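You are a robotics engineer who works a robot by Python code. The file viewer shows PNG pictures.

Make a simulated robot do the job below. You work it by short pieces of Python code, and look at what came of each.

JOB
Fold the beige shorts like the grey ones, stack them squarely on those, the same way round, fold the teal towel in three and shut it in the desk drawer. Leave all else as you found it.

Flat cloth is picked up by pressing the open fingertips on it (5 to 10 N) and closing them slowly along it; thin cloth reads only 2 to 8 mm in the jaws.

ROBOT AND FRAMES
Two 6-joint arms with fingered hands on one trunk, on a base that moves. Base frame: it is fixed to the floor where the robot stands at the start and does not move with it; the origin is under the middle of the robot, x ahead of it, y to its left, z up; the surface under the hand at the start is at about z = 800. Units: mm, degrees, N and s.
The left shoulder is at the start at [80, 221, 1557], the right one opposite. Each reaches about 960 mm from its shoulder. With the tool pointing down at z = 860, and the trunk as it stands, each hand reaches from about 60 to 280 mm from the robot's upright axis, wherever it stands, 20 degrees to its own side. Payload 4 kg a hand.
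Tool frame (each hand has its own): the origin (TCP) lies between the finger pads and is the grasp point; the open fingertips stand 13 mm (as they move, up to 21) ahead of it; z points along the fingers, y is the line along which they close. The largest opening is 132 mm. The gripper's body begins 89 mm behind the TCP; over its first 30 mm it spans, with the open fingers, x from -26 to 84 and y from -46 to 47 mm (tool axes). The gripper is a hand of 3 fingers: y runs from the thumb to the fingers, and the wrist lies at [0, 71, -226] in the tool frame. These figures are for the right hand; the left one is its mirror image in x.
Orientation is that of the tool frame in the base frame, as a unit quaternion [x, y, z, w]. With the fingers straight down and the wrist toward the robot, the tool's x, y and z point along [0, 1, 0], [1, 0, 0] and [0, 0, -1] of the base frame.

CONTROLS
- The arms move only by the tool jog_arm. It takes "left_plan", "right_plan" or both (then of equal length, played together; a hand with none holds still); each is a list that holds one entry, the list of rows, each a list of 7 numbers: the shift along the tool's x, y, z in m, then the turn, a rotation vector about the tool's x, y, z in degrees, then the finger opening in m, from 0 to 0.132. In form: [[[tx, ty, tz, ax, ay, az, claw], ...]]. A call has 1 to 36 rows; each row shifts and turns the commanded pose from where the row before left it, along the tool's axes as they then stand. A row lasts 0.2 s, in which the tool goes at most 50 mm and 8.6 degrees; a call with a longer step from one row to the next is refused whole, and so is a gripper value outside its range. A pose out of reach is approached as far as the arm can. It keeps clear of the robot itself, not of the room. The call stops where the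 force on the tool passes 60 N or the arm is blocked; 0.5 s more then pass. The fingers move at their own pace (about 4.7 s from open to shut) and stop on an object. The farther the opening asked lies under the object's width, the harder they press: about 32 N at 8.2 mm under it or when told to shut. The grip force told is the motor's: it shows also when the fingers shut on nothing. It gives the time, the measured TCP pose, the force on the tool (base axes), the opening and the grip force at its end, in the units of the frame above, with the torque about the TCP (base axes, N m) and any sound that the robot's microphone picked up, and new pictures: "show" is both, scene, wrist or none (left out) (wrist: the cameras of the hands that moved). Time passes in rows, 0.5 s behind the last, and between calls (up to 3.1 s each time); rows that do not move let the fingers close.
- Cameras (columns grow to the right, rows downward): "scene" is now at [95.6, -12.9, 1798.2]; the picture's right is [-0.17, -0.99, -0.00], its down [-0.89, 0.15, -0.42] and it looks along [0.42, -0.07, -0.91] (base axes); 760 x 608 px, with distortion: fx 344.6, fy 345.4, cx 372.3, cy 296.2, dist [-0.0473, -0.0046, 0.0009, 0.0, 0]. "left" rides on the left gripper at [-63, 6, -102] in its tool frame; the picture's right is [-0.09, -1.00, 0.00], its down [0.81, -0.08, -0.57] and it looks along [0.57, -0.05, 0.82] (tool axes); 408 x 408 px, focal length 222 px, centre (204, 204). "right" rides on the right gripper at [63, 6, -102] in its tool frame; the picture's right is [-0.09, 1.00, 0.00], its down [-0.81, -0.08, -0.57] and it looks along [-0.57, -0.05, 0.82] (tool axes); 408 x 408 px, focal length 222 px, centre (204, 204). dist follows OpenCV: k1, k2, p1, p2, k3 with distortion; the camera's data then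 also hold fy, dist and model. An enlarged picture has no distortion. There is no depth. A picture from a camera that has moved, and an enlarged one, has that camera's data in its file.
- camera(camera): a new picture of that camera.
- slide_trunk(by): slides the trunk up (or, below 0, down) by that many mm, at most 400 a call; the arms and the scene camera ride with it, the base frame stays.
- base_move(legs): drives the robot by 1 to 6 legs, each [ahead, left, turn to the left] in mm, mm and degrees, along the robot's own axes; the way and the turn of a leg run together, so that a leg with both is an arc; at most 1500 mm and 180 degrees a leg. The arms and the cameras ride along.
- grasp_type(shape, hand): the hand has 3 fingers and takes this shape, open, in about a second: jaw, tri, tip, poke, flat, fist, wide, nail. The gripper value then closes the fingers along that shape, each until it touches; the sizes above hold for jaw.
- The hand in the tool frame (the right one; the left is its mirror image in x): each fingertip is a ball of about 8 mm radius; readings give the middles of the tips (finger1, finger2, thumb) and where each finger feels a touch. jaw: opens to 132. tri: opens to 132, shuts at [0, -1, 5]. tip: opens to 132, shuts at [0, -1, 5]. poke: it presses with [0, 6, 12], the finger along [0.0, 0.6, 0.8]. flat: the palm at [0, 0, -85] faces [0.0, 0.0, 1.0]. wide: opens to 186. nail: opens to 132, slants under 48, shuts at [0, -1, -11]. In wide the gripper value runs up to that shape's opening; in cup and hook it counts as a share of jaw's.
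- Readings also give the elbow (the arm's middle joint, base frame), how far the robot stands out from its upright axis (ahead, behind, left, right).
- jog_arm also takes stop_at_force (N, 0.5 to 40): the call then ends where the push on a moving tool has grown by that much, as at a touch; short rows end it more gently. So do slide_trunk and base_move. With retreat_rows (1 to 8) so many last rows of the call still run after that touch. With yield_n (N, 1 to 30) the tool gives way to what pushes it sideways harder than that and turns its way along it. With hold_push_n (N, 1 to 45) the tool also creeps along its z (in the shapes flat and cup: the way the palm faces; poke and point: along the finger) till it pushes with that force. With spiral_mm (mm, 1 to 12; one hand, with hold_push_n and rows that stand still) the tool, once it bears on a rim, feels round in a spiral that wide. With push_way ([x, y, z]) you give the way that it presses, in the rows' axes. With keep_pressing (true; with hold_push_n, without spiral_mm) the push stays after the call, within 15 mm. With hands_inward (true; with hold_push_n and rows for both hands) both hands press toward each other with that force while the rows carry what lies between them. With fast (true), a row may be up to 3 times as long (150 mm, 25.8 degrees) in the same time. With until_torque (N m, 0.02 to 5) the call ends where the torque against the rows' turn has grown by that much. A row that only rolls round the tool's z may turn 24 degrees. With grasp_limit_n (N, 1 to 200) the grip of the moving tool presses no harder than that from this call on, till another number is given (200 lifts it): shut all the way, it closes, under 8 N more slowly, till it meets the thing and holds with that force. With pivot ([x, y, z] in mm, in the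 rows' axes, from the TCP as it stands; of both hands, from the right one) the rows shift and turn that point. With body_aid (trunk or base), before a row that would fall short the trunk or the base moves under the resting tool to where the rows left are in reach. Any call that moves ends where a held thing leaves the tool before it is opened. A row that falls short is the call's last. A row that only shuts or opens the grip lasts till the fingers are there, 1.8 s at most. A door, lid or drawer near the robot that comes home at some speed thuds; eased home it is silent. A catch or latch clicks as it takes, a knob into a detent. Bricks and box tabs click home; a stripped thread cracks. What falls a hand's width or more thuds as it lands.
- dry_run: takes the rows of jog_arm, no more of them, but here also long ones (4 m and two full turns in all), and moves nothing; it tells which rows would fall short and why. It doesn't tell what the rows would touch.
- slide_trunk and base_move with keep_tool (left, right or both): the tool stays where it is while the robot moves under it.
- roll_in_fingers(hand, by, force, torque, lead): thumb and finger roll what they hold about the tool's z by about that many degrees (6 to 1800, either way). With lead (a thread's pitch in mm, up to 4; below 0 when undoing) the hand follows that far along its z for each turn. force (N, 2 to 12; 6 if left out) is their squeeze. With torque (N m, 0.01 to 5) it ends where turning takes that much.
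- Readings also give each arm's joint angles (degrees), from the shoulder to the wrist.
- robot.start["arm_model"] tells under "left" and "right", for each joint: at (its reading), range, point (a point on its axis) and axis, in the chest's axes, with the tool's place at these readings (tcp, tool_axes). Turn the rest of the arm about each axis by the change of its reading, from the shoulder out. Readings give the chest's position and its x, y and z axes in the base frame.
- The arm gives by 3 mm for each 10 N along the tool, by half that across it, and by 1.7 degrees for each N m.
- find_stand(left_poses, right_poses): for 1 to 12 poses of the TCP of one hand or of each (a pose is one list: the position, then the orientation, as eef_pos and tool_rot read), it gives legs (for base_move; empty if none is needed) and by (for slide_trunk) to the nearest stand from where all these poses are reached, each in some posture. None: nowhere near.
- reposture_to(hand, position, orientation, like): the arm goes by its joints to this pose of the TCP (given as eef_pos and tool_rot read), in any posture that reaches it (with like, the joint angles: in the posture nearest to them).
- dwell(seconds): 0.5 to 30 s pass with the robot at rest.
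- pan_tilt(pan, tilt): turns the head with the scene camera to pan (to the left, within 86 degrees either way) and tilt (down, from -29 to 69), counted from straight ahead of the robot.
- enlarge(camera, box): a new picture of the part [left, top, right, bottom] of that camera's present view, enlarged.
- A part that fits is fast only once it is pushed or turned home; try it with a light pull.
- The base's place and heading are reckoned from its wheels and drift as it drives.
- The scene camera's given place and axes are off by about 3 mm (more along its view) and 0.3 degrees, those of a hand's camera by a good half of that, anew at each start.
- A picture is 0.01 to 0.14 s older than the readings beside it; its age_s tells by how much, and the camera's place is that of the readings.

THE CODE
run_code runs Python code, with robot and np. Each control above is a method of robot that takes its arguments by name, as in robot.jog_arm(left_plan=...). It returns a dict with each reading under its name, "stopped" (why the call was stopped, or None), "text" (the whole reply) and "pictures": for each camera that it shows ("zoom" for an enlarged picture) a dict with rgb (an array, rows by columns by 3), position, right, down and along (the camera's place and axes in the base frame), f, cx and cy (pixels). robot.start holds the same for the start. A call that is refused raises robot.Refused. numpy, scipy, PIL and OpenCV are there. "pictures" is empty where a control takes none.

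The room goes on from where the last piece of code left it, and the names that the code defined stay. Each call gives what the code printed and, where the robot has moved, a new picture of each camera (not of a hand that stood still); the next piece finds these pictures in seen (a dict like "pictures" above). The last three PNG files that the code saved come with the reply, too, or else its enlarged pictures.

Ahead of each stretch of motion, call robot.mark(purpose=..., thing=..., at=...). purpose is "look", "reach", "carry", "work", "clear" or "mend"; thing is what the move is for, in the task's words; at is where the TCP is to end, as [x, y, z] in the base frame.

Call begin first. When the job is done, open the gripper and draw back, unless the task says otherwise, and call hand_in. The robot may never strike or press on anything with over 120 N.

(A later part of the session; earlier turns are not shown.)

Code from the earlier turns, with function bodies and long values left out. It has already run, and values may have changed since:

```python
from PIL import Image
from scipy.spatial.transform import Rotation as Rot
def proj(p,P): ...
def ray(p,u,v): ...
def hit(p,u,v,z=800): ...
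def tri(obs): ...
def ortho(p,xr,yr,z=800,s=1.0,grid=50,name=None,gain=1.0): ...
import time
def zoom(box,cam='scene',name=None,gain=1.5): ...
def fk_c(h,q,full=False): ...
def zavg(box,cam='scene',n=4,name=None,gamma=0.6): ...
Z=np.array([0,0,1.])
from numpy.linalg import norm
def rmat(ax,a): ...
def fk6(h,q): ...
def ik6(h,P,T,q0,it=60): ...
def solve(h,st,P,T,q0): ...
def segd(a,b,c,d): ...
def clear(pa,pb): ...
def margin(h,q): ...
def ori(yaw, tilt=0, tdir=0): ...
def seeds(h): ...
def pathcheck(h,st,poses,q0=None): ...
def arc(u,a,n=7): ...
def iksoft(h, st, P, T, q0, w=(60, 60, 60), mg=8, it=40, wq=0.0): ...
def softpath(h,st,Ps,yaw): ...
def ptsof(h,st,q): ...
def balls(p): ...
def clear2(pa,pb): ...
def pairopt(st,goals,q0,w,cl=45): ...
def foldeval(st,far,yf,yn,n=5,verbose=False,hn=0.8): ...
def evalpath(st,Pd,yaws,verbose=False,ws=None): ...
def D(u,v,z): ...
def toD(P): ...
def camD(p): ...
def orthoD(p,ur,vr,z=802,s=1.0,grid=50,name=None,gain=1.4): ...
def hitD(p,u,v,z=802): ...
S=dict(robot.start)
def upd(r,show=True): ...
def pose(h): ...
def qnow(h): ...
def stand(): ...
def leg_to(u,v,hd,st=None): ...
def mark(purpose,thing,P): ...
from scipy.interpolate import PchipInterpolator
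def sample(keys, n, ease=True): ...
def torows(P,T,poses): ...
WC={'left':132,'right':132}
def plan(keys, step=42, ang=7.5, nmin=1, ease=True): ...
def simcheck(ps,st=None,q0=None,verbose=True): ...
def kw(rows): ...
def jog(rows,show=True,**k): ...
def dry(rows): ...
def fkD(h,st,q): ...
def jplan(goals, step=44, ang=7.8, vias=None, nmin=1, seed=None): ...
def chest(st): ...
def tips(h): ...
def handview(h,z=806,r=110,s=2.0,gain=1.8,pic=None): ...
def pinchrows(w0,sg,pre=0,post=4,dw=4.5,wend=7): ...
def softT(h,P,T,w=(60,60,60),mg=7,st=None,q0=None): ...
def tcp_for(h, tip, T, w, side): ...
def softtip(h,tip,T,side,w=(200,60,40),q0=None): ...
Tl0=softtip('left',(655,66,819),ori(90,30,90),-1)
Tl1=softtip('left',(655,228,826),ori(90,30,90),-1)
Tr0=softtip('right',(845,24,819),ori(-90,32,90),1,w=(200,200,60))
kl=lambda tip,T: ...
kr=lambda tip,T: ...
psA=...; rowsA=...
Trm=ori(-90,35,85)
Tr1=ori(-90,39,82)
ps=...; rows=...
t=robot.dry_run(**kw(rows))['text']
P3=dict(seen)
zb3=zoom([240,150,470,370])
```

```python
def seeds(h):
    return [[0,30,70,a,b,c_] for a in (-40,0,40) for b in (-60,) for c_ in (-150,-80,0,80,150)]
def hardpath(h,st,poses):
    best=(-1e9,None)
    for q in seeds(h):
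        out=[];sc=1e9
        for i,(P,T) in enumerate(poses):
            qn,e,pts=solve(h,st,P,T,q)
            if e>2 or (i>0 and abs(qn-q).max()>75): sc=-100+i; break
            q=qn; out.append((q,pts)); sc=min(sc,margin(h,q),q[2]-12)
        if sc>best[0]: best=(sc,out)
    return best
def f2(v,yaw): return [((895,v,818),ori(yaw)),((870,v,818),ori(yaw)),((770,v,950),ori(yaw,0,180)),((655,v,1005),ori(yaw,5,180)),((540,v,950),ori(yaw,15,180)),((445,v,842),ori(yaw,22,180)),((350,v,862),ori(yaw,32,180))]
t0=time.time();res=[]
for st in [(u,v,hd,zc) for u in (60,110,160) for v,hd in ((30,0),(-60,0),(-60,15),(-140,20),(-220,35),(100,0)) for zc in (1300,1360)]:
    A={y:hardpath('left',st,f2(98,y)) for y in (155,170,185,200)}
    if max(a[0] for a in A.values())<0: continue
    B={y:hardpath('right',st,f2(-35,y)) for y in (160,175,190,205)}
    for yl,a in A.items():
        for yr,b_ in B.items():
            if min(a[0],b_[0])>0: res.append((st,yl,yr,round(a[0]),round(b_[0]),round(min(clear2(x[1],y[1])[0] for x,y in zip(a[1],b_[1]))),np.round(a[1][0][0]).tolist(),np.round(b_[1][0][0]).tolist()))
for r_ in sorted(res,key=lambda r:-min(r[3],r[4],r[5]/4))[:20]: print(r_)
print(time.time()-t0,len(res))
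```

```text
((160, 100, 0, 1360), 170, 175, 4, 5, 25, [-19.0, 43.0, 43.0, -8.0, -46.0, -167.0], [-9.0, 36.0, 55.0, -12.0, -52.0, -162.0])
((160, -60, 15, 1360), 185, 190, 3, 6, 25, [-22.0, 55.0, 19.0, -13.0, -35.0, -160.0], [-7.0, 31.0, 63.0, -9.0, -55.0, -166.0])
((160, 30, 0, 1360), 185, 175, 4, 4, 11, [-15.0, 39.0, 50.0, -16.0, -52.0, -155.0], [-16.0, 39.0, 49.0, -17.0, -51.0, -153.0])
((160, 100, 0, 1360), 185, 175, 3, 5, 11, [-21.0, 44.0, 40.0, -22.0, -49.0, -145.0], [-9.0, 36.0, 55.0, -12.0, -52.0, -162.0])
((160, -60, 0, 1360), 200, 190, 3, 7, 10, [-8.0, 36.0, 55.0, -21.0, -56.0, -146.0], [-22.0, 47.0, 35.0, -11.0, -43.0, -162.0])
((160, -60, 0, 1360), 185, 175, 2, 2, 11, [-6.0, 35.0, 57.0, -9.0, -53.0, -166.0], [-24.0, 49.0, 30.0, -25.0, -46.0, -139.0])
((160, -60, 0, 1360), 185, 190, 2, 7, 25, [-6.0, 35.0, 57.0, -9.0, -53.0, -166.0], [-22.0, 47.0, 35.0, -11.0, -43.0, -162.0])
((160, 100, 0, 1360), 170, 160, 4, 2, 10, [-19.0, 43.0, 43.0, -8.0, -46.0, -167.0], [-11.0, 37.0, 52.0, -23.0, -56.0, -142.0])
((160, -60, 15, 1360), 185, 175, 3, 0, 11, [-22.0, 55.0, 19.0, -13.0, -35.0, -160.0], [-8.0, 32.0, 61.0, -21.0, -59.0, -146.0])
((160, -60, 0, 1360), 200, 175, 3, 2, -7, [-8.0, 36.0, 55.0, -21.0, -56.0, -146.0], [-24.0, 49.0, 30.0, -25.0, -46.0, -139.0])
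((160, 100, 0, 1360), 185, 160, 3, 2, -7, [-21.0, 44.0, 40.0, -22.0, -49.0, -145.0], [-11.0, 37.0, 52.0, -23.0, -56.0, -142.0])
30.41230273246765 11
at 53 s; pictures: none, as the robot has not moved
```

```python
def dual(st,G,q0,ws,cl=45,verbose=False):
    hs=list(G); q=q0; tot=0; out=[]
    for i in range(len(G[hs[0]])):
        w=ws[i]; qn,c_,fun=pairopt(st,{h:(np.array(G[h][i][0],float),G[h][i][1]) for h in hs},q,{h:w for h in hs},cl=cl)
        tot+=c_+sum(max(0,abs(qn[h]-q[h]).max()-60) for h in hs if i>0); q=qn; out.append(q)
        if verbose: print(i,np.round(q[hs[0]]),np.round(np.degrees(fun[3:6]/w)),np.round(q[hs[1]]),np.round(np.degrees(fun[9:12]/w)),round(norm(fun[:3])/2),round(norm(fun[6:9])/2),round(clear2(*[ptsof(h,st,q[h])[0] for h in hs])[0]))
    return tot,out
ws=[(300,200,70),(300,200,70),(40,50,50),(30,50,50),(30,50,50),(50,90,60),(80,90,40)]
G={'left':f2(95,180),'right':f2(-38,180)}
res=[];t0=time.time()
for st in [(u,v,hd,zc) for u in (120,170) for v,hd in ((30,0),(-60,0),(-150,0),(-60,15),(-150,15),(-220,35),(-120,35),(110,0)) for zc in (1330,1390)]:
    for sl,sr in ((1,-1),(-1,-1),(1,1)):
        q0={'left':np.array([-10,40,50,10*sl,-50,160*sl]),'right':np.array([-10,40,50,10*sr,-50,160*sr])}
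        res.append((round(dual(st,G,q0,ws)[0]),st,sl,sr))
res.sort()
for r_ in res[:6]:
    print(r_); _,st,sl,sr=r_; dual(st,G,{'left':np.array([-10,40,50,10*sl,-50,160*sl]),'right':np.array([-10,40,50,10*sr,-50,160*sr])},ws,verbose=True)
print(res[6:20],time.time()-t0)
```

```text
(55, (170, 30, 0, 1390), -1, -1)
0 [ -14.   36.   49.   -8.  -46. -164.] [0. 2. 2.] [ -14.   37.   48.   -8.  -46. -164.] [ 0. -2. -3.] 2 2 41
1 [ -14.   31.   58.   -8.  -50. -164.] [0. 2. 2.] [ -15.   31.   58.   -8.  -50. -164.] [ 0. -2. -3.] 2 2 41
2 [ -17.   18.  101.   -8.  -80. -164.] [-0.  3.  1.] [ -18.   18.  100.   -9.  -80. -163.] [ 0. -3. -1.] 0 0 45
3 [ -21.   11.  123.   -9. -100. -162.] [-0.  3.  1.] [ -22.   11.  123.  -10. -100. -162.] [ 0. -3. -1.] 0 0 45
4 [ -26.   -3.  130.   -8. -103. -156.] [-0.  3.  1.] [ -27.   -3.  130.   -9. -103. -155.] [ 0. -3. -1.] 0 0 45
5 [ -32.  -19.  125.   -7.  -89. -148.] [0. 3. 1.] [ -34.  -18.  124.   -7.  -89. -146.] [ 0. -3. -1.] 1 1 44
6 [ -40.  -26.  132.   -2.  -97. -140.] [0. 3. 2.] [ -42.  -25.  131.   -3.  -98. -139.] [ 0. -3. -2.] 1 1 44
(61, (120, 30, 0, 1330), -1, -1)
0 [ -13.   47.   40.   -8.  -47. -164.] [0. 2. 1.] [ -13.   48.   39.   -8.  -47. -164.] [ 0. -2. -1.] 2 2 41
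1 [ -13.   40.   52.   -8.  -53. -164.] [0. 2. 0.] [ -14.   41.   51.   -8.  -53. -164.] [ 0. -2. -1.] 2 2 41
2 [ -15.   28.   95.   -8.  -84. -164.] [ 0.  4. -1.] [ -16.   29.   95.   -8.  -84. -164.] [ 0. -4.  1.] 0 0 45
3 [ -19.   23.  118.   -8. -106. -164.] [-0.  4. -1.] [ -20.   23.  117.   -9. -106. -164.] [-0. -3.  0.] 0 0 45
4 [ -24.    6.  132.  -10. -107. -161.] [6. 3. 1.] [ -25.    6.  131.  -10. -107. -160.] [ 6. -3. -1.] 0 0 45
5 [ -27.   -9.  127.   -6. -100. -154.] [0. 3. 1.] [ -29.   -9.  127.   -6. -100. -153.] [ 0. -3. -1.] 1 1 44
6 [ -34.  -18.  137.   -1. -107. -150.] [3. 2. 6.] [ -35.  -17.  136.   -1. -107. -149.] [ 3. -3. -6.] 0 0 45
(63, (120, 30, 0, 1390), -1, -1)
0 [ -13.   51.   22.   -9.  -32. -164.] [2. 2. 3.] [ -13.   51.   22.  -10.  -32. -163.] [ 2. -2. -3.] 4 5 43
1 [ -13.   43.   36.   -8.  -40. -164.] [0. 2. 2.] [ -14.   44.   35.   -9.  -40. -163.] [ 0. -2. -2.] 2 2 41
2 [ -15.   25.   90.   -8.  -76. -164.] [ 0.  4. -0.] [ -16.   25.   90.   -8.  -76. -164.] [-0. -3. -1.] 0 0 45
3 [ -19.   17.  114.   -8.  -97. -164.] [-0.  3.  1.] [ -20.   17.  114.   -8.  -97. -163.] [ 0. -3. -1.] 0 0 45
4 [ -22.    3.  123.   -7. -102. -159.] [-0.  3.  1.] [ -24.    4.  122.   -7. -102. -158.] [ 0. -3. -1.] 0 0 45
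5 [ -27.  -12.  119.   -5.  -90. -153.] [0. 3. 1.] [ -29.  -11.  119.   -6.  -90. -152.] [ 0. -3. -1.] 1 1 44
6 [ -33.  -19.  127.   -1.  -99. -148.] [0. 3. 2.] [ -34.  -18.  127.   -1.  -99. -146.] [ 0. -3. -2.] 1 1 44
(68, (170, 30, 0, 1330), -1, -1)
0 [ -14.   35.   61.   -8.  -57. -164.] [0. 2. 0.] [ -14.   36.   61.   -8.  -57. -164.] [ 0. -2. -1.] 2 2 41
1 [ -14.   31.   69.   -8.  -60. -164.] [0. 2. 1.] [ -15.   31.   69.   -8.  -60. -164.] [ 0. -2. -1.] 2 2 41
2 [ -17.   22.  106.   -8.  -89. -164.] [ 0.  4. -1.] [ -18.   22.  105.   -9.  -88. -164.] [ 0. -3. -0.] 0 0 45
3 [ -22.   16.  129.  -11. -107. -164.] [3. 4. 0.] [ -23.   16.  128.  -11. -107. -164.] [ 3. -3. -1.] 0 0 45
4 [ -27.   -1.  139.   -8. -107. -161.] [6. 3. 5.] [ -30.   -1.  139.  -13. -107. -159.] [ 8. -2. -3.] 3 1 45
5 [ -32.  -16.  133.   -7. -100. -149.] [0. 3. 1.] [ -34.  -16.  133.   -8. -100. -148.] [ 0. -3. -1.] 1 1 44
6 [ -37.  -23.  139.    4. -107. -149.] [-2.  2. 11.] [ -40.  -22.  139.    2. -107. -146.] [ -1.  -2. -10.] 2 2 45
(68, (170, 110, 0, 1390), -1, -1)
0 [ -20.   43.   37.  -14.  -42. -154.] [0. 2. 3.] [  -7.   34.   54.   -8.  -48. -164.] [ 0. -2.  5.] 2 2 41
1 [ -21.   36.   49.  -14.  -47. -155.] [0. 2. 3.] [  -8.   28.   63.   -8.  -52. -164.] [ 0. -2.  5.] 2 2 41
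2 [ -25.   22.   95.  -13.  -79. -156.] [-0.  4.  1.] [  -9.   15.  105.   -7.  -79. -164.] [ 1. -4.  7.] 0 0 45
3 [ -32.   16.  116.  -15. -100. -155.] [-0.  3.  0.] [ -11.    7.  128.   -7.  -98. -164.] [ 2. -5.  6.] 0 0 45
4 [ -37.    3.  123.  -13. -104. -147.] [-0.  3.  0.] [ -14.   -8.  135.   -5. -101. -164.] [ 2. -4.  3.] 0 0 45
5 [ -45.  -11.  118.  -11.  -92. -136.] [0. 3. 1.] [ -17.  -24.  128.   -2.  -86. -163.] [ 0. -3. -1.] 1 1 44
6 [ -53.  -16.  125.   -4. -101. -128.] [0. 3. 2.] [ -22.  -33.  135.    0.  -94. -158.] [ 0. -3. -2.] 1 1 44
(73, (170, -60, 15, 1390), -1, -1)
0 [ -21.   51.   22.   -9.  -32. -164.] [ 1.  2. -3.] [  -7.   29.   61.  -13.  -52. -156.] [-0. -2. -3.] 3 2 41
1 [ -21.   42.   39.   -8.  -41. -164.] [ 0.  2. -5.] [  -7.   25.   69.  -13.  -55. -156.] [ 0. -2. -3.] 2 3 41
2 [ -22.   24.   92.   -6.  -77. -164.] [-0.  5. -8.] [ -13.   14.  107.  -15.  -82. -155.] [ 0. -4. -1.] 1 0 45
3 [ -24.   14.  118.   -6.  -95. -164.] [ 2.  6. -8.] [ -20.    9.  126.  -18. -103. -153.] [-0. -3. -0.] 0 0 45
4 [ -26.    0.  126.   -5. -100. -164.] [ 2.  5. -5.] [ -28.   -4.  131.  -15. -106. -143.] [-0. -3. -0.] 0 0 45
5 [ -28.  -15.  122.   -3.  -88. -164.] [ 1.  3. -2.] [ -37.  -18.  124.  -12.  -92. -129.] [-0. -3. -1.] 1 1 44
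6 [ -30.  -23.  130.    1.  -98. -164.] [0. 3. 2.] [ -48.  -23.  130.   -6. -100. -118.] [ 0. -3. -2.] 1 1 44
[(77, (170, -60, 0, 1390), -1, -1), (82, (120, 110, 0, 1330), -1, -1), (88, (170, -60, 15, 1330), -1, -1), (93, (170, -150, 15, 1390), 1, -1), (98, (120, -60, 0, 1330), -1, -1), (107, (120, -60, 15, 1330), -1, -1), (108, (120, 110, 0, 1390), -1, -1), (113, (170, -150, 0, 1390), 1, -1), (114, (170, 110, 0, 1330), -1, -1), (117, (120, -60, 0, 1390), -1, -1), (119, (170, -150, 15, 1330), 1, -1), (130, (170, -60, 0, 1330), -1, -1), (132, (120, -150, 15, 1330), 1, -1), (141, (170, -150, 15, 1390), -1, -1)] 76.92393016815186
at 53 s; pictures: none, as the robot has not moved
```

```python
def qplan(Q,wend,step=46,ang=8.2,nmin=1,wrate=1.5,ends=None):
    st=stand()
    for n in range(nmin,150):
        ps={};rows={}
        for h in Q:
            L=np.array([qnow(h)]+[np.array(x,float) for x in Q[h]]); P0_,T0=pose(h)
            ts=np.arange(1,n+1)/n; ts=np.clip(0.75*ts+0.25*(0.5-0.5*np.cos(np.pi*ts)),0,1)
            qs=PchipInterpolator(np.linspace(0,1,len(L)),L)(ts); a0,R0=fkD(h,st,L[0]); d0=P0_-a0; r0=Rot.from_matrix(T0@R0.T).as_rotvec()
            ps[h]=[]
            for t,q in zip(ts,qs):
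                p,R=fkD(h,st,q); ps[h].append((p+(1-t)*d0,Rot.from_rotvec((1-t)*r0).as_matrix()@R,WC[h]+(wend[h]-WC[h])*min(1,t*wrate)))
            rows[h]=torows(P0_,T0,ps[h])
        if all(norm(r[:3])*1000<=step and norm(r[3:6])<=ang for h in rows for r in rows[h]): break
    for h in ps:
        A=np.array([p[0]+p[1]@[0,s_*(p[2]/2+16),8] for p in ps[h] for s_ in (-1,1)]); print(h,'tips range',np.round(A.min(0)),np.round(A.max(0)))
    return rows,ps
ST2=(155,28,0,stand()[3])
def leanout(h,T,deg=3): # wrist leans outward
    return rmat(np.array([1.,0,0]),np.radians(-deg if h=='left' else deg))@T
TL=leanout('left',ori(180),2.5);TR=leanout('right',ori(180),2.5)
qL,e1,p1=solve('left',ST2,(885,93,880),TL,[-14,36,49,-8,-46,-164]); qR,e2,p2=solve('right',ST2,(885,-39,880),TR,[-14,36,49,-8,-46,-164]); print(np.round(qL),np.round(qR),e1,e2,clear2(p1,p2),p1[2],p2[2])
def mid(h,qe,f,dj): return qnow(h)*(1-f)+qe*f+np.array(dj)
Q={'left':[mid('left',qL,1/3,[10,0,10,0,0,0]),mid('left',qL,2/3,[12,-3,10,0,0,0]),qL],'right':[mid('right',qR,1/3,[10,-5,22,0,-10,0]),mid('right',qR,2/3,[13,-5,15,0,0,0]),qR]}
rows,ps=qplan(Q,{'left':56,'right':56}); simcheck(ps); dry(rows)
```

```text
[ -14.   37.   66.   -8.  -63. -164.] [ -14.   37.   65.   -8.  -63. -163.] 0.010967156435860066 0.010416397121807953 (np.float64(36.95892948163481), (np.int64(2), np.int64(2))) [ 814.34723641  102.74317444 1105.39814006] [ 814.25985985  -48.8694914  1105.44821091]
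left tips range [662. 224. 829.] [ 786.  405. 1033.]
right tips range [748. 116. 835.] [1007.  253. 1117.]
n 43 err [0, 0, 0, 0, 0, 0, 0, 0, 0, 0, 0, 0, 0, 0, 0, 0, 0, 0, 0, 0, 0, 0, 0, 0, 0, 0, 0, 0, 0, 0, 0, 0, 0, 0, 0, 0, 0, 0, 0, 0, 0, 0, 0] 
 minmargin 8 clear 37 max u 960 {'left': array([ -14.,   37.,   66.,   -8.,  -63., -164.]), 'right': array([ -14.,   37.,   65.,   -8.,  -63., -163.])}
every row is in reach
left fingertips at the last pose, as now bent (base frame): [[637.0, 312.0, 901.0], [658.0, 306.0, 911.0], [680.0, 416.0, 890.0]]
right fingertips at the last pose, as now bent (base frame): [[744.0, 229.0, 911.0], [742.0, 248.0, 925.0], [852.0, 261.0, 899.0]]
at 53 s; pictures: scene
```

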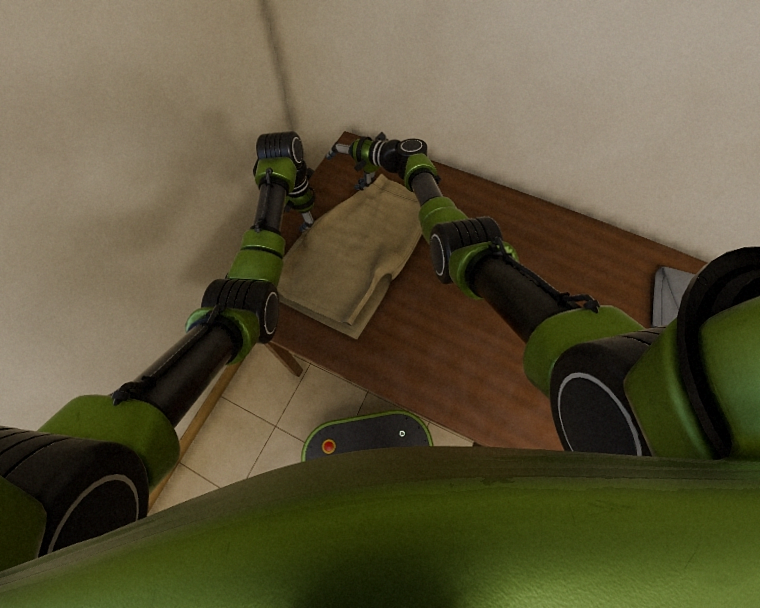

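```python
zl=zoom([250,320,450,480],name='a.png',gain=1.8)
sc=robot.camera(camera='scene')['pictures']['scene']
print([hitD(sc,*p,0) for p in ((298,376),(304,370))])
st=stand(); c_,Rc=chest(st)
for z in (200,300): print(z,[np.round((hitD(sc,*p,z)-[st[0],st[1],0])@rmat(Z,np.radians(st[2])))[:2].tolist() for p in ((303,455),(306,438),(318,425),(335,419),(395,411),(415,415),(428,430),(432,445))])
```

```text
[array([390.7, 280.7,   0. ]), array([426.9, 269.3,   0. ])]
200 [[141.0, 243.0], [198.0, 226.0], [237.0, 176.0], [248.0, 110.0], [239.0, -124.0], [212.0, -197.0], [149.0, -234.0], [95.0, -236.0]]
300 [[138.0, 225.0], [191.0, 209.0], [227.0, 163.0], [237.0, 101.0], [229.0, -115.0], [203.0, -183.0], [146.0, -218.0], [95.0, -220.0]]
at 53 s; pictures: a.png
```

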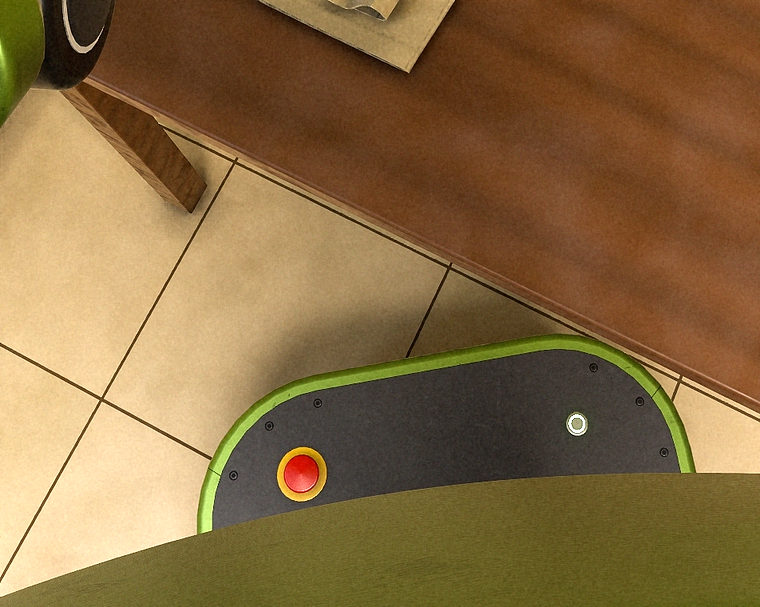

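```python
rows,ps=qplan(Q,{'left':56,'right':56},step=70,ang=11.5); simcheck(ps)
print(len(rows['left']))
mark('reach','beige shorts',(885,93,880))
r=jog(rows,fast=True)
if not r['stopped']:
    r=upd(robot.base_move(legs=[leg_to(150,14,1.0)]))
    P4={h:robot.camera(camera=h)['pictures'][h] for h in ('scene','left','right')}
    zb4=zoom([200,130,470,400])
    orthoD(zb4,(330,1100),(-200,380),z=812,s=1.3,name='b.png',gain=1.6)
```

```text
left tips range [664. 224. 832.] [ 786.  405. 1033.]
right tips range [748. 116. 840.] [1007.  251. 1118.]
n 31 err [0, 0, 0, 0, 0, 0, 0, 0, 0, 0, 0, 0, 0, 0, 0, 0, 0, 0, 0, 0, 0, 0, 0, 0, 0, 0, 0, 0, 0, 0, 0] 
 minmargin 8 clear 37 max u 960 {'left': array([ -14.,   37.,   66.,   -8.,  -63., -164.]), 'right': array([ -14.,   37.,   65.,   -8.,  -63., -163.])}
31
t 60.2 stopped None stand [ 145.3 -219.5   34.6 1350.7]
  left [708.7 249.2 879.8] F [-0.3  0.6  0.5] w 55.9 g 0.0 q [-14.2, 36.5, 0.0, 65.8, -8.1, -63.0, -163.5]
  right [782.9 139.4 879.4] F [ 0.4  0.1 -0.2] w 56.1 g 0.1 q [-13.9, 36.0, 0.0, 66.6, -7.8, -63.2, -164.2]
t 62.9 stopped None stand [ 145.6    7.7    0.  1350.7]
  left [878.   76.  879.7] F [ 0.3 -0.3 -0.2] w 55.9 g 0.0 q [-14.2, 36.5, 0.0, 65.9, -8.1, -63.0, -163.4]
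  right [878.1 -56.6 879.5] F [-0.1 -0.9  0.1] w 56.1 g 0.1 q [-13.8, 36.1, 0.0, 66.5, -7.8, -63.1, -164.2]
at 63 s; pictures: scene, right, left, b.png
```

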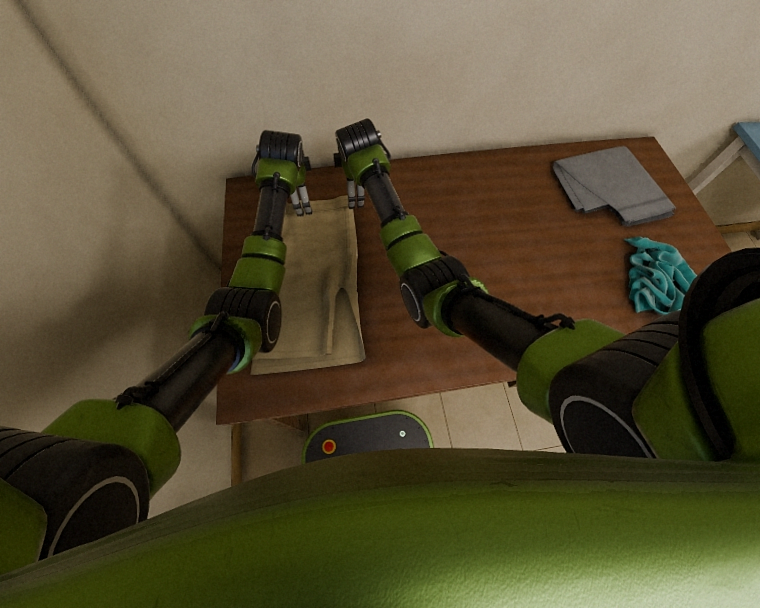

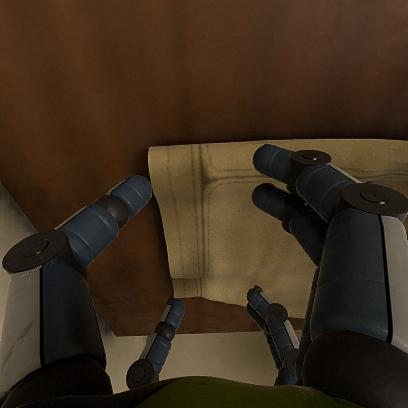

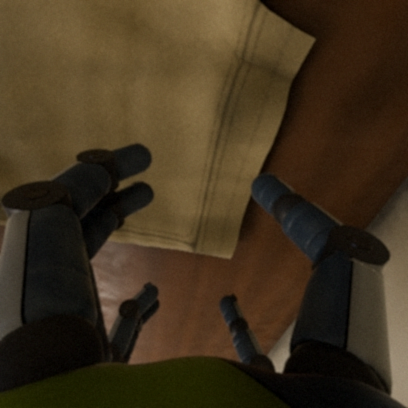

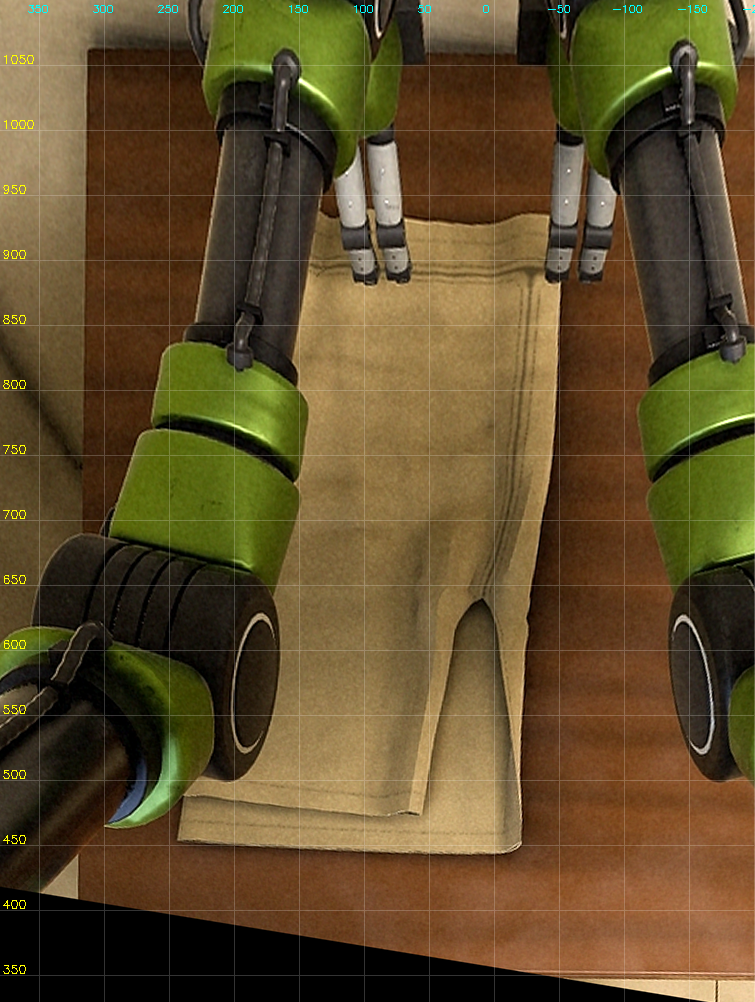

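```python
a3=zavg([215,180,405,390],name='c.png',gamma=0.7,n=2)
Image.fromarray(np.hstack([orthoD(P4[h],(600,1020),(-120,320),z=815,s=1.5,gain=2.0) for h in ('left','right')])).save('a.png')
for h in ps:
    print(h); print(np.round([np.r_[p[0]+p[1]@[0,-(p[2]/2+9),4],p[0]+p[1]@[0,(p[2]/2+9),4]] for p in ps[h][:8]]))
```

```text
left
[[664. 247. 839. 669. 343. 897.]
 [673. 263. 848. 683. 356. 909.]
 [682. 280. 859. 696. 368. 922.]
 [690. 296. 870. 709. 379. 936.]
 [698. 311. 882. 721. 387. 951.]
 [705. 326. 894. 733. 394. 967.]
 [712. 338. 906. 743. 399. 982.]
 [718. 349. 918. 752. 400. 997.]]
right
[[ 867.  244.  915.  885.  156.  847.]
 [ 877.  238.  929.  910.  152.  867.]
 [ 887.  231.  944.  933.  147.  891.]
 [ 896.  224.  960.  954.  143.  918.]
 [ 905.  216.  976.  972.  139.  947.]
 [ 913.  209.  991.  985.  135.  978.]
 [ 919.  201. 1006.  994.  132. 1009.]
 [ 924.  194. 1018.  999.  130. 1037.]]
at 63 s; pictures: c.png, a.png
```

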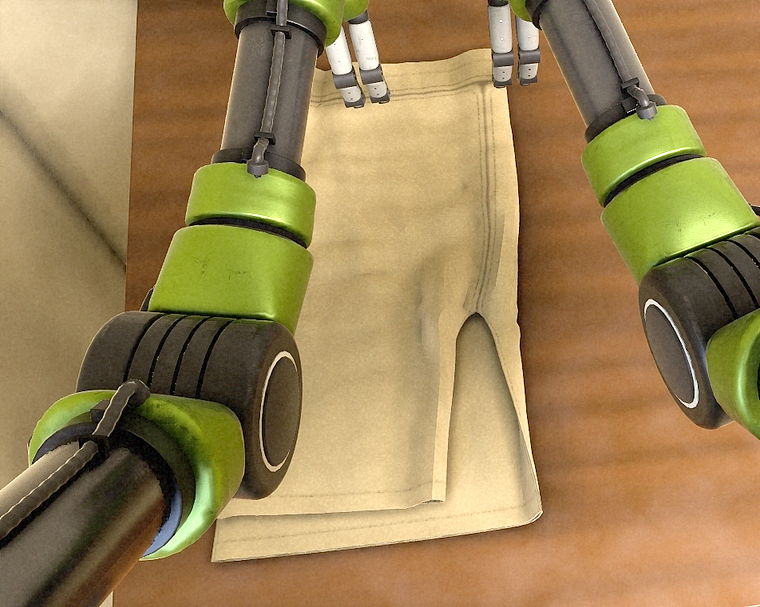

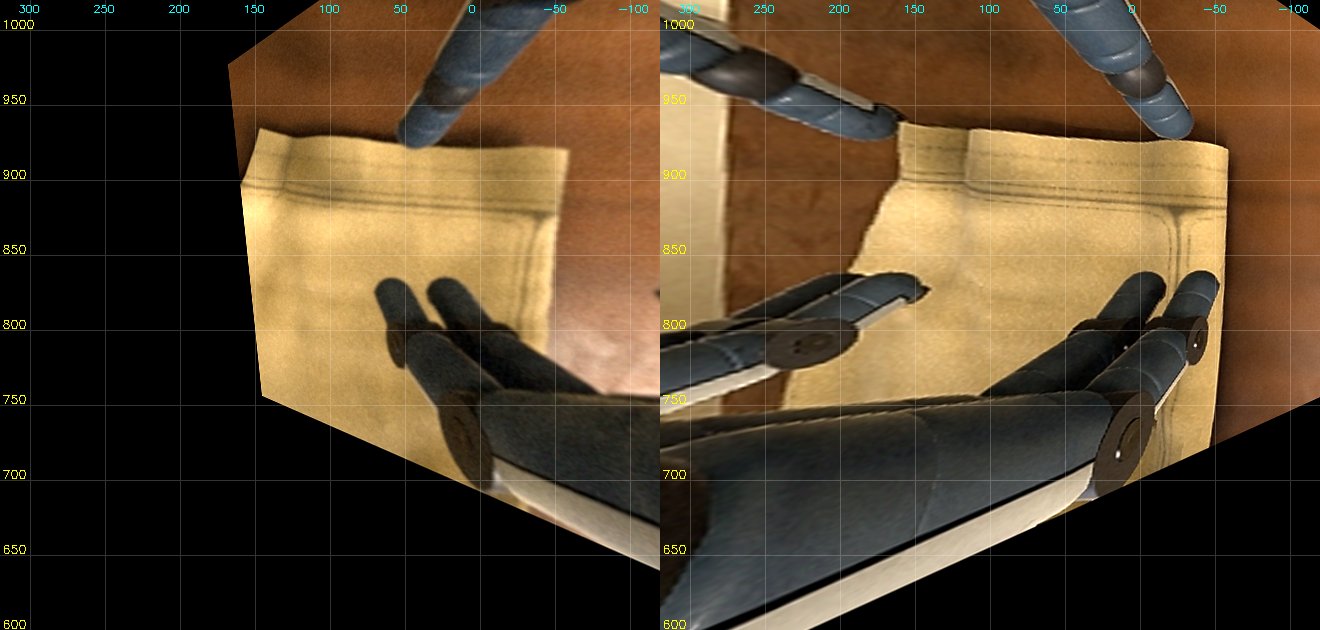

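```python
TLp=ori(180); TRp=ori(180)
rows,ps=plan({'left':[((750,85,885),TL,50),((600,76,875),TLp,44),((505,67,855),TLp,44),((496,66,823),TLp,44)],'right':[((878,-62,880),TR,56),((876,-45,872),TRp,56),((873,0,850),TRp,56),((872,8,822),TRp,56)]},step=44)
q=simcheck(ps); dry(rows)
q=simcheck({'left':[(np.array((516,66,823.)),TLp,0),(np.array((500,-12,835.)),TLp,0)],'right':[(np.array((872,8,822.)),TRp,0),(np.array((872,-30,822.)),TRp,0)]},q0=q)
```

```text
n 19 err [0, 0, 0, 0, 0, 0, 0, 0, 0, 0, 0, 0, 0, 0, 0, 0, 0, 0, 0] 
 minmargin 7 clear 43 max u 878 {'left': array([ -38.,  -19.,  126.,  -24.,  -76., -143.]), 'right': array([ -21.,   42.,   47.,  -17.,  -52., -152.])}
every row is in reach
left fingertips at the last pose, as now bent (base frame): [[447.0, 134.0, 817.0], [450.0, 110.0, 817.0], [521.0, 131.0, 819.0]]
right fingertips at the last pose, as now bent (base frame): [[830.0, 99.0, 817.0], [828.0, 122.0, 817.0], [901.0, 120.0, 818.0]]
n 2 err [0, 0] 
 minmargin 15 clear 16 max u 872 {'left': array([ -49.,   -9.,  120.,  -29.,  -83., -135.]), 'right': array([ -18.,   38.,   53.,  -14.,  -54., -157.])}
at 63 s; pictures: scene
```

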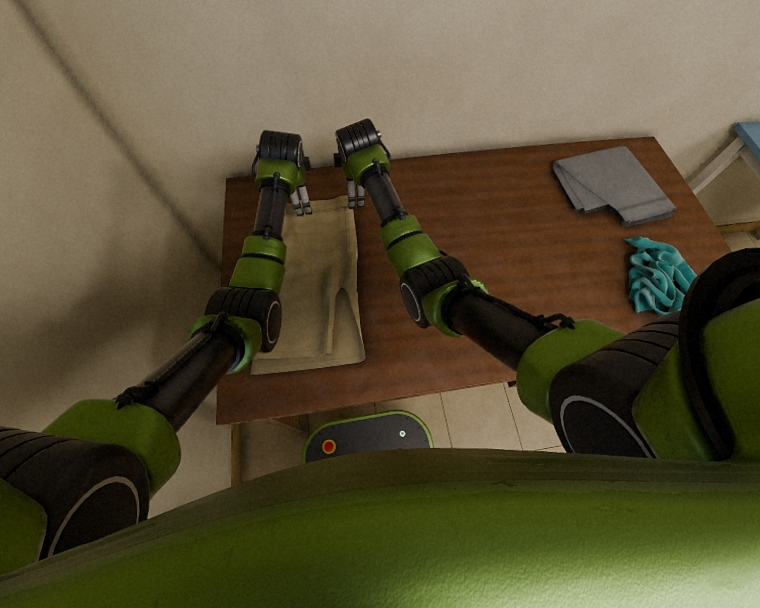

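```python
mark('mend','beige shorts',(496,66,823)); r=jog(rows)
print(tips('left'),tips('right'))
zb5=zoom([200,150,450,400])
orthoD(zb5,(330,1000),(-200,400),z=812,s=1.3,name='b.png',gain=1.6)
a=zavg([90,90,320,320],cam='left',name='a.png',gamma=0.7,n=2)
```

```text
t 67.9 stopped None stand [ 145.6    7.7    0.  1350.7]
  left [496.3  65.5 822.4] F [-0.5  0.2  0.9] w 43.9 g 0.1 q [-40.0, -18.3, 0.0, 125.6, -25.1, -75.8, -141.0]
  right [871.9   8.5 822.2] F [ 0.6 -0.5  0.7] w 56.1 g 0.0 q [-20.8, 39.7, 0.0, 50.3, -16.9, -53.0, -153.0]
[[466.0800084   77.09913587 817.87236025]
 [467.04508286  53.49898388 816.93884161]
 [526.81265908  65.36673714 817.795151  ]] [[835.84493477  -3.13167169 817.33060702]
 [836.38332787  20.66868995 816.46289819]
 [908.56237078   8.35460459 817.7548217 ]]
at 68 s; pictures: scene, right, left, b.png, a.png
```

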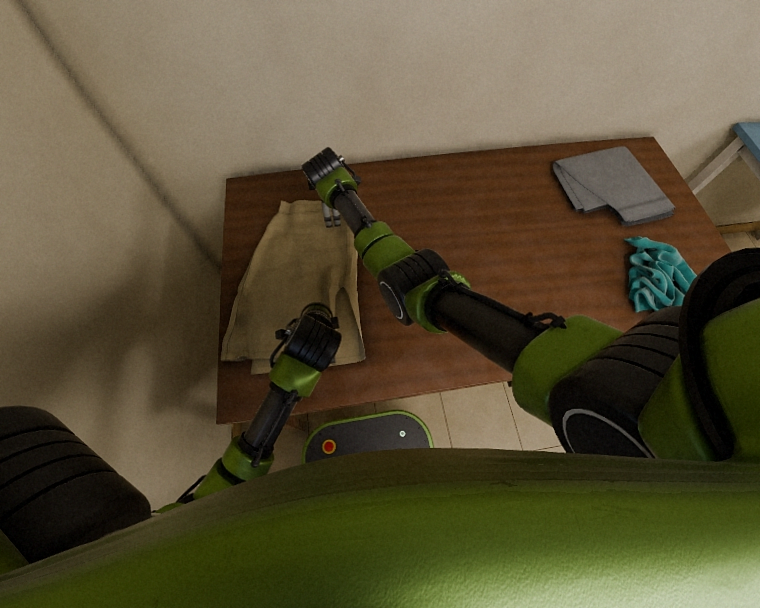

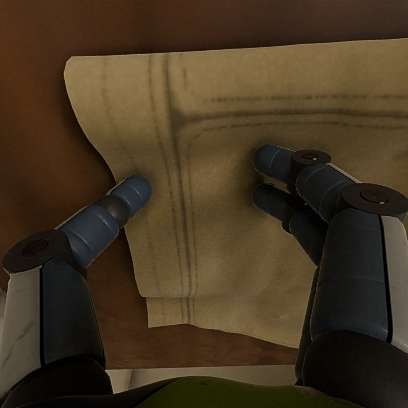

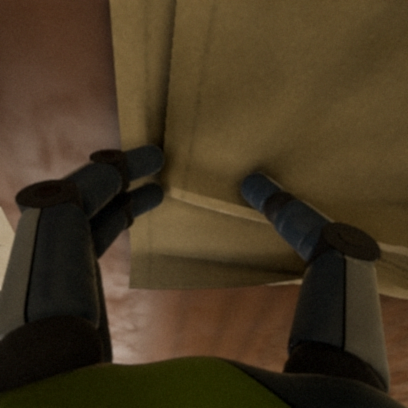

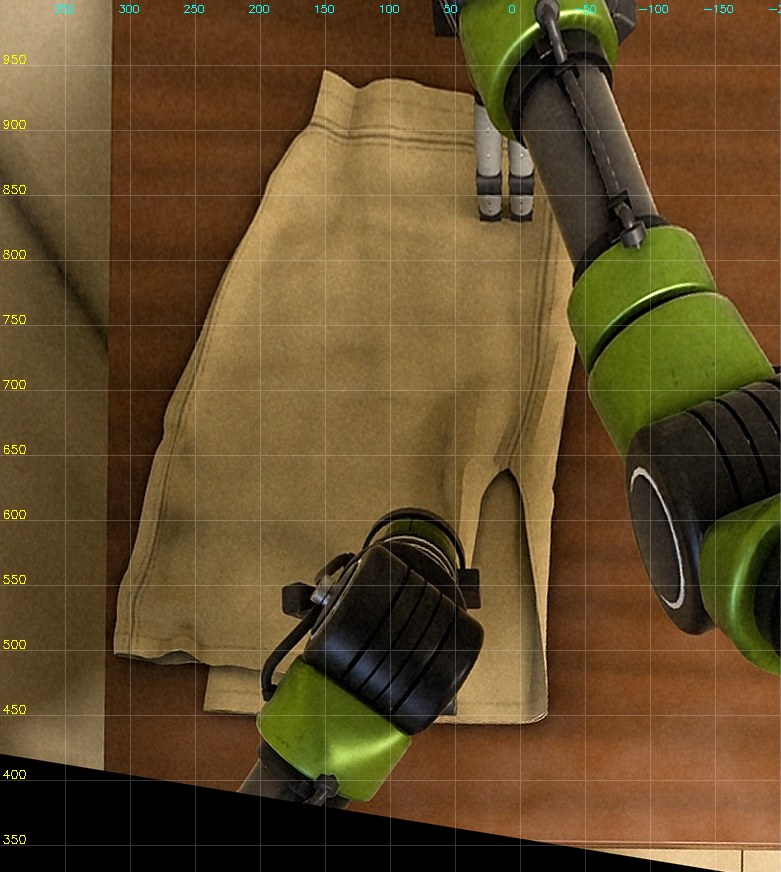

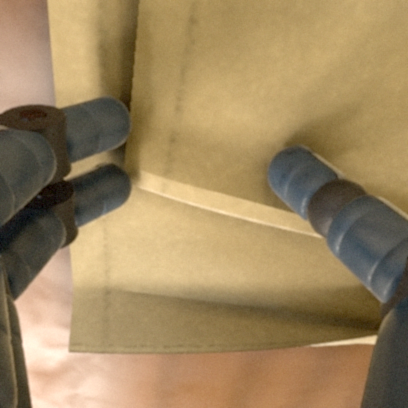

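```python
T1=ori(180,2,180)   # fingers lean toward the robot: thumb side lower
P,T=pose('left'); L=[]
ws_=[44,39,34,29,24,19,14,0,0,0,0]; 
for i,w in enumerate(ws_):
    L.append((np.array([496+(44-max(w,6 if i>7 else 10))/2,66,821.8]),T1,w))
rows={'left':torows(P,T,L)}
mark('mend','beige shorts',L[-1][0]); r=jog(rows); print(S['left_fingertips'])
a=zavg([90,90,320,320],cam='left',name='a.png',gamma=0.7,n=2)
```

```text
t 70.6 stopped None stand [ 145.6    7.7    0.  1350.7]
  left [514.4  66.2 822.2] F [-0.7 -0.2  0.2] w 0.0 g 32.1 q [-36.5, -14.9, 0.0, 123.4, -21.9, -77.0, -145.4]
  right [871.9   8.4 822.1] F [ 0.6 -0.6  0.8] w 56.1 g 0.0 q [-20.8, 39.7, 0.0, 50.3, -16.9, -53.0, -153.0]
[[-11.3, -1.5, 2.7], [12.3, -2.0, 3.7], [-0.1, 3.6, 1.3]]
at 71 s; pictures: scene, left, a.png
```

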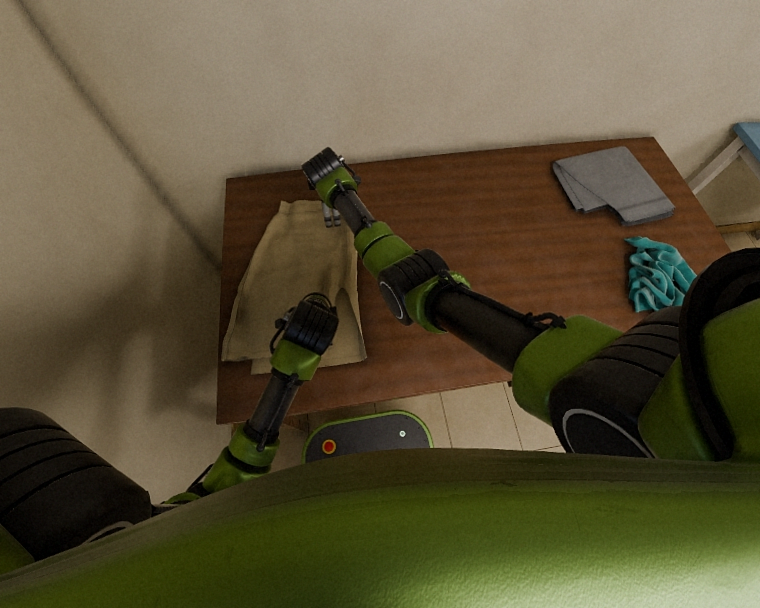

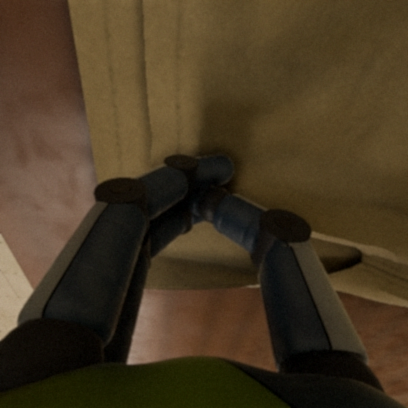

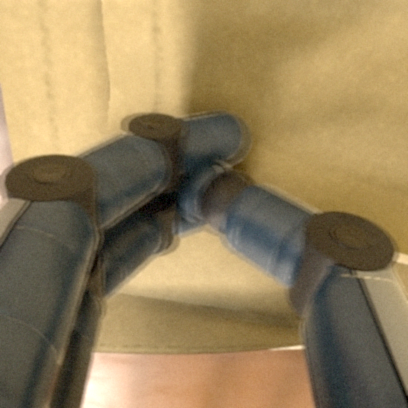

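```python
Pl,Tl=pose('left');Pr,Tr=pose('right')
n=12; fs=0.5*np.arange(1,n+1)/n+0.5*(0.5-0.5*np.cos(np.pi*np.arange(1,n+1)/n))
pre=5
Ll=[(Pl-[0,0,min(i+1,2)],Tl,0) for i in range(pre)]+[(Pl+[-26*f,-76*f,-2],rmat(Z,np.radians(-12*f))@Tl,0) for f in fs]
Lr=[(Pr-[0,0,min(i+1,2)],Tr,56) for i in range(pre)]+[(Pr+[-3*f,-36*f,-2],Tr,56) for f in fs]
rows={'left':torows(Pl,Tl,Ll),'right':torows(Pr,Tr,Lr)}; simcheck({'left':Ll,'right':Lr})
t=robot.dry_run(**kw(rows))['text']; print(t)
if 'every row is in reach' in t:
    mark('mend','beige shorts',Ll[-1][0]); r=jog(rows,hold_push_n=3)
    zb5=zoom([200,150,450,400])
    orthoD(zb5,(330,1000),(-200,400),z=812,s=1.3,name='b.png',gain=1.6)
```

```text
n 17 err [0, 0, 0, 0, 0, 0, 0, 0, 0, 0, 0, 0, 0, 0, 0, 0, 0] 
 minmargin 15 clear 30 max u 872 {'left': array([ -48.,  -11.,  120.,  -21.,  -77., -146.]), 'right': array([ -18.,   38.,   53.,  -15.,  -54., -157.])}
every row is in reach
left fingertips at the last pose, as now bent (base frame): [[495.0, 62.0, 820.0], [493.0, 38.0, 820.0], [478.0, 51.0, 824.0]]
right fingertips at the last pose, as now bent (base frame): [[832.0, 63.0, 815.0], [829.0, 86.0, 815.0], [903.0, 83.0, 816.0]]
t 76.9 stopped None stand [ 145.6    7.7    0.  1350.7]
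  left [489.3  -9.6 812.9] F [-0.2  2.   1.7] w 0.0 g 31.8 q [-49.1, -11.1, 0.0, 118.5, -22.8, -76.5, -144.1]
  right [869.  -27.3 818.6] F [-0.1  1.   2.9] w 55.8 g 0.1 q [-17.7, 36.4, 0.0, 55.5, -14.2, -53.9, -157.4]
at 77 s; pictures: scene, right, left, b.png
```

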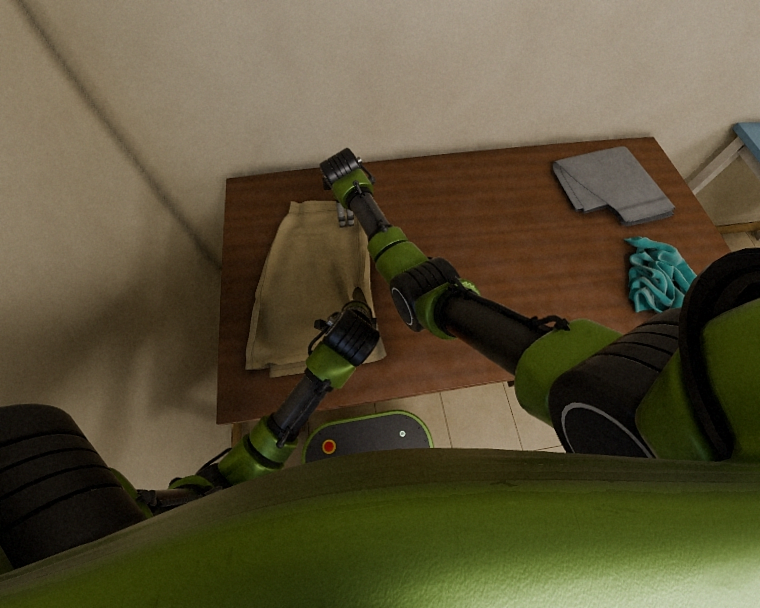

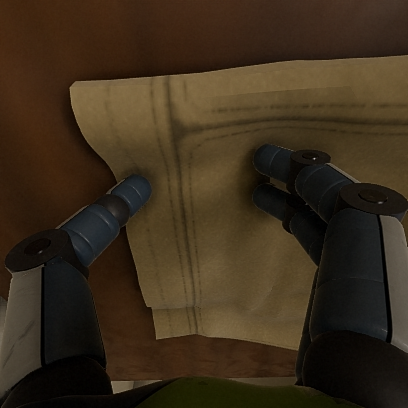

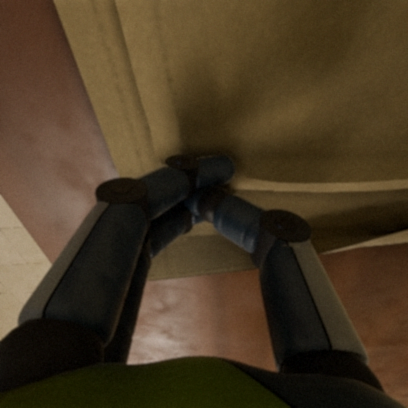

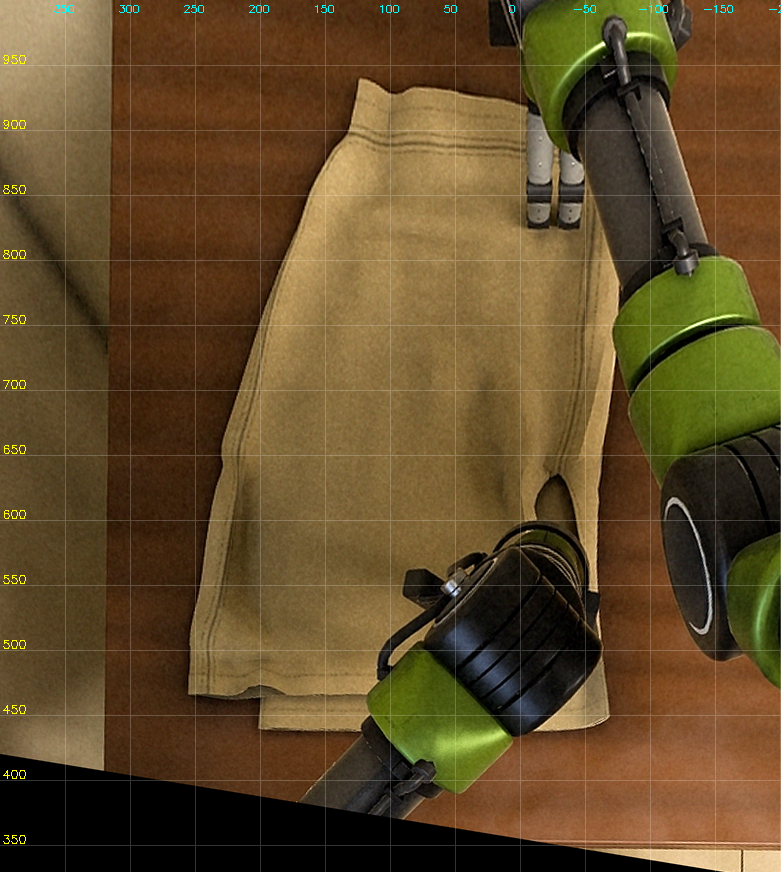

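```python
Pl,Tl=pose('left');Pr,Tr=pose('right')
TLp=ori(180,12,180)
rows,ps=plan({'left':[(Pl+[0,3,28],Tl,0),((475,80,862),ori(176,6,180),0),((453,165,850),TLp,0),((448,178,818),TLp,0)],'right':[(Pr+[0,0,30],Tr,60),((760,-25,875),ori(180),80),((610,8,856),ori(180),100),((585,14,824),ori(180),100)]},step=45)
q=simcheck(ps); t=robot.dry_run(**kw(rows))['text']; print(t)
if 'every row is in reach' in t:
    mark('mend','beige shorts',(585,14,824)); r=jog(rows)
    Image.fromarray(np.hstack([handview('left',z=806),handview('right',z=812)])).save('a.png')
```

```text
n 21 err [0, 0, 0, 0, 0, 0, 0, 0, 0, 0, 0, 0, 0, 0, 0, 0, 0, 0, 0, 0, 0] 
 minmargin 4 clear 26 max u 869 {'left': array([ -13.,  -27.,  133.,   -6.,  -79., -168.]), 'right': array([ -39.,   -0.,  110.,  -24.,  -77., -143.])}
every row is in reach
left fingertips at the last pose, as now bent (base frame): [[430.0, 245.0, 815.0], [432.0, 221.0, 815.0], [415.0, 231.0, 821.0]]
right fingertips at the last pose, as now bent (base frame): [[545.0, 68.0, 818.0], [542.0, 92.0, 818.0], [616.0, 89.0, 818.0]]
t 82.0 stopped None stand [ 145.6    7.7    0.  1350.7]
  left [448.9 178.4 816.3] F [ 0.5  1.1 -0.2] w 0.0 g 31.9 q [-14.4, -26.6, 0.0, 131.9, -6.3, -78.0, -166.5]
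  right [585.1  13.1 823.7] F [-0.4 -0.3  0.9] w 101.5 g 0.0 q [-38.0, -1.4, 0.0, 110.3, -24.3, -77.1, -143.0]
at 82 s; pictures: scene, right, left, a.png
```

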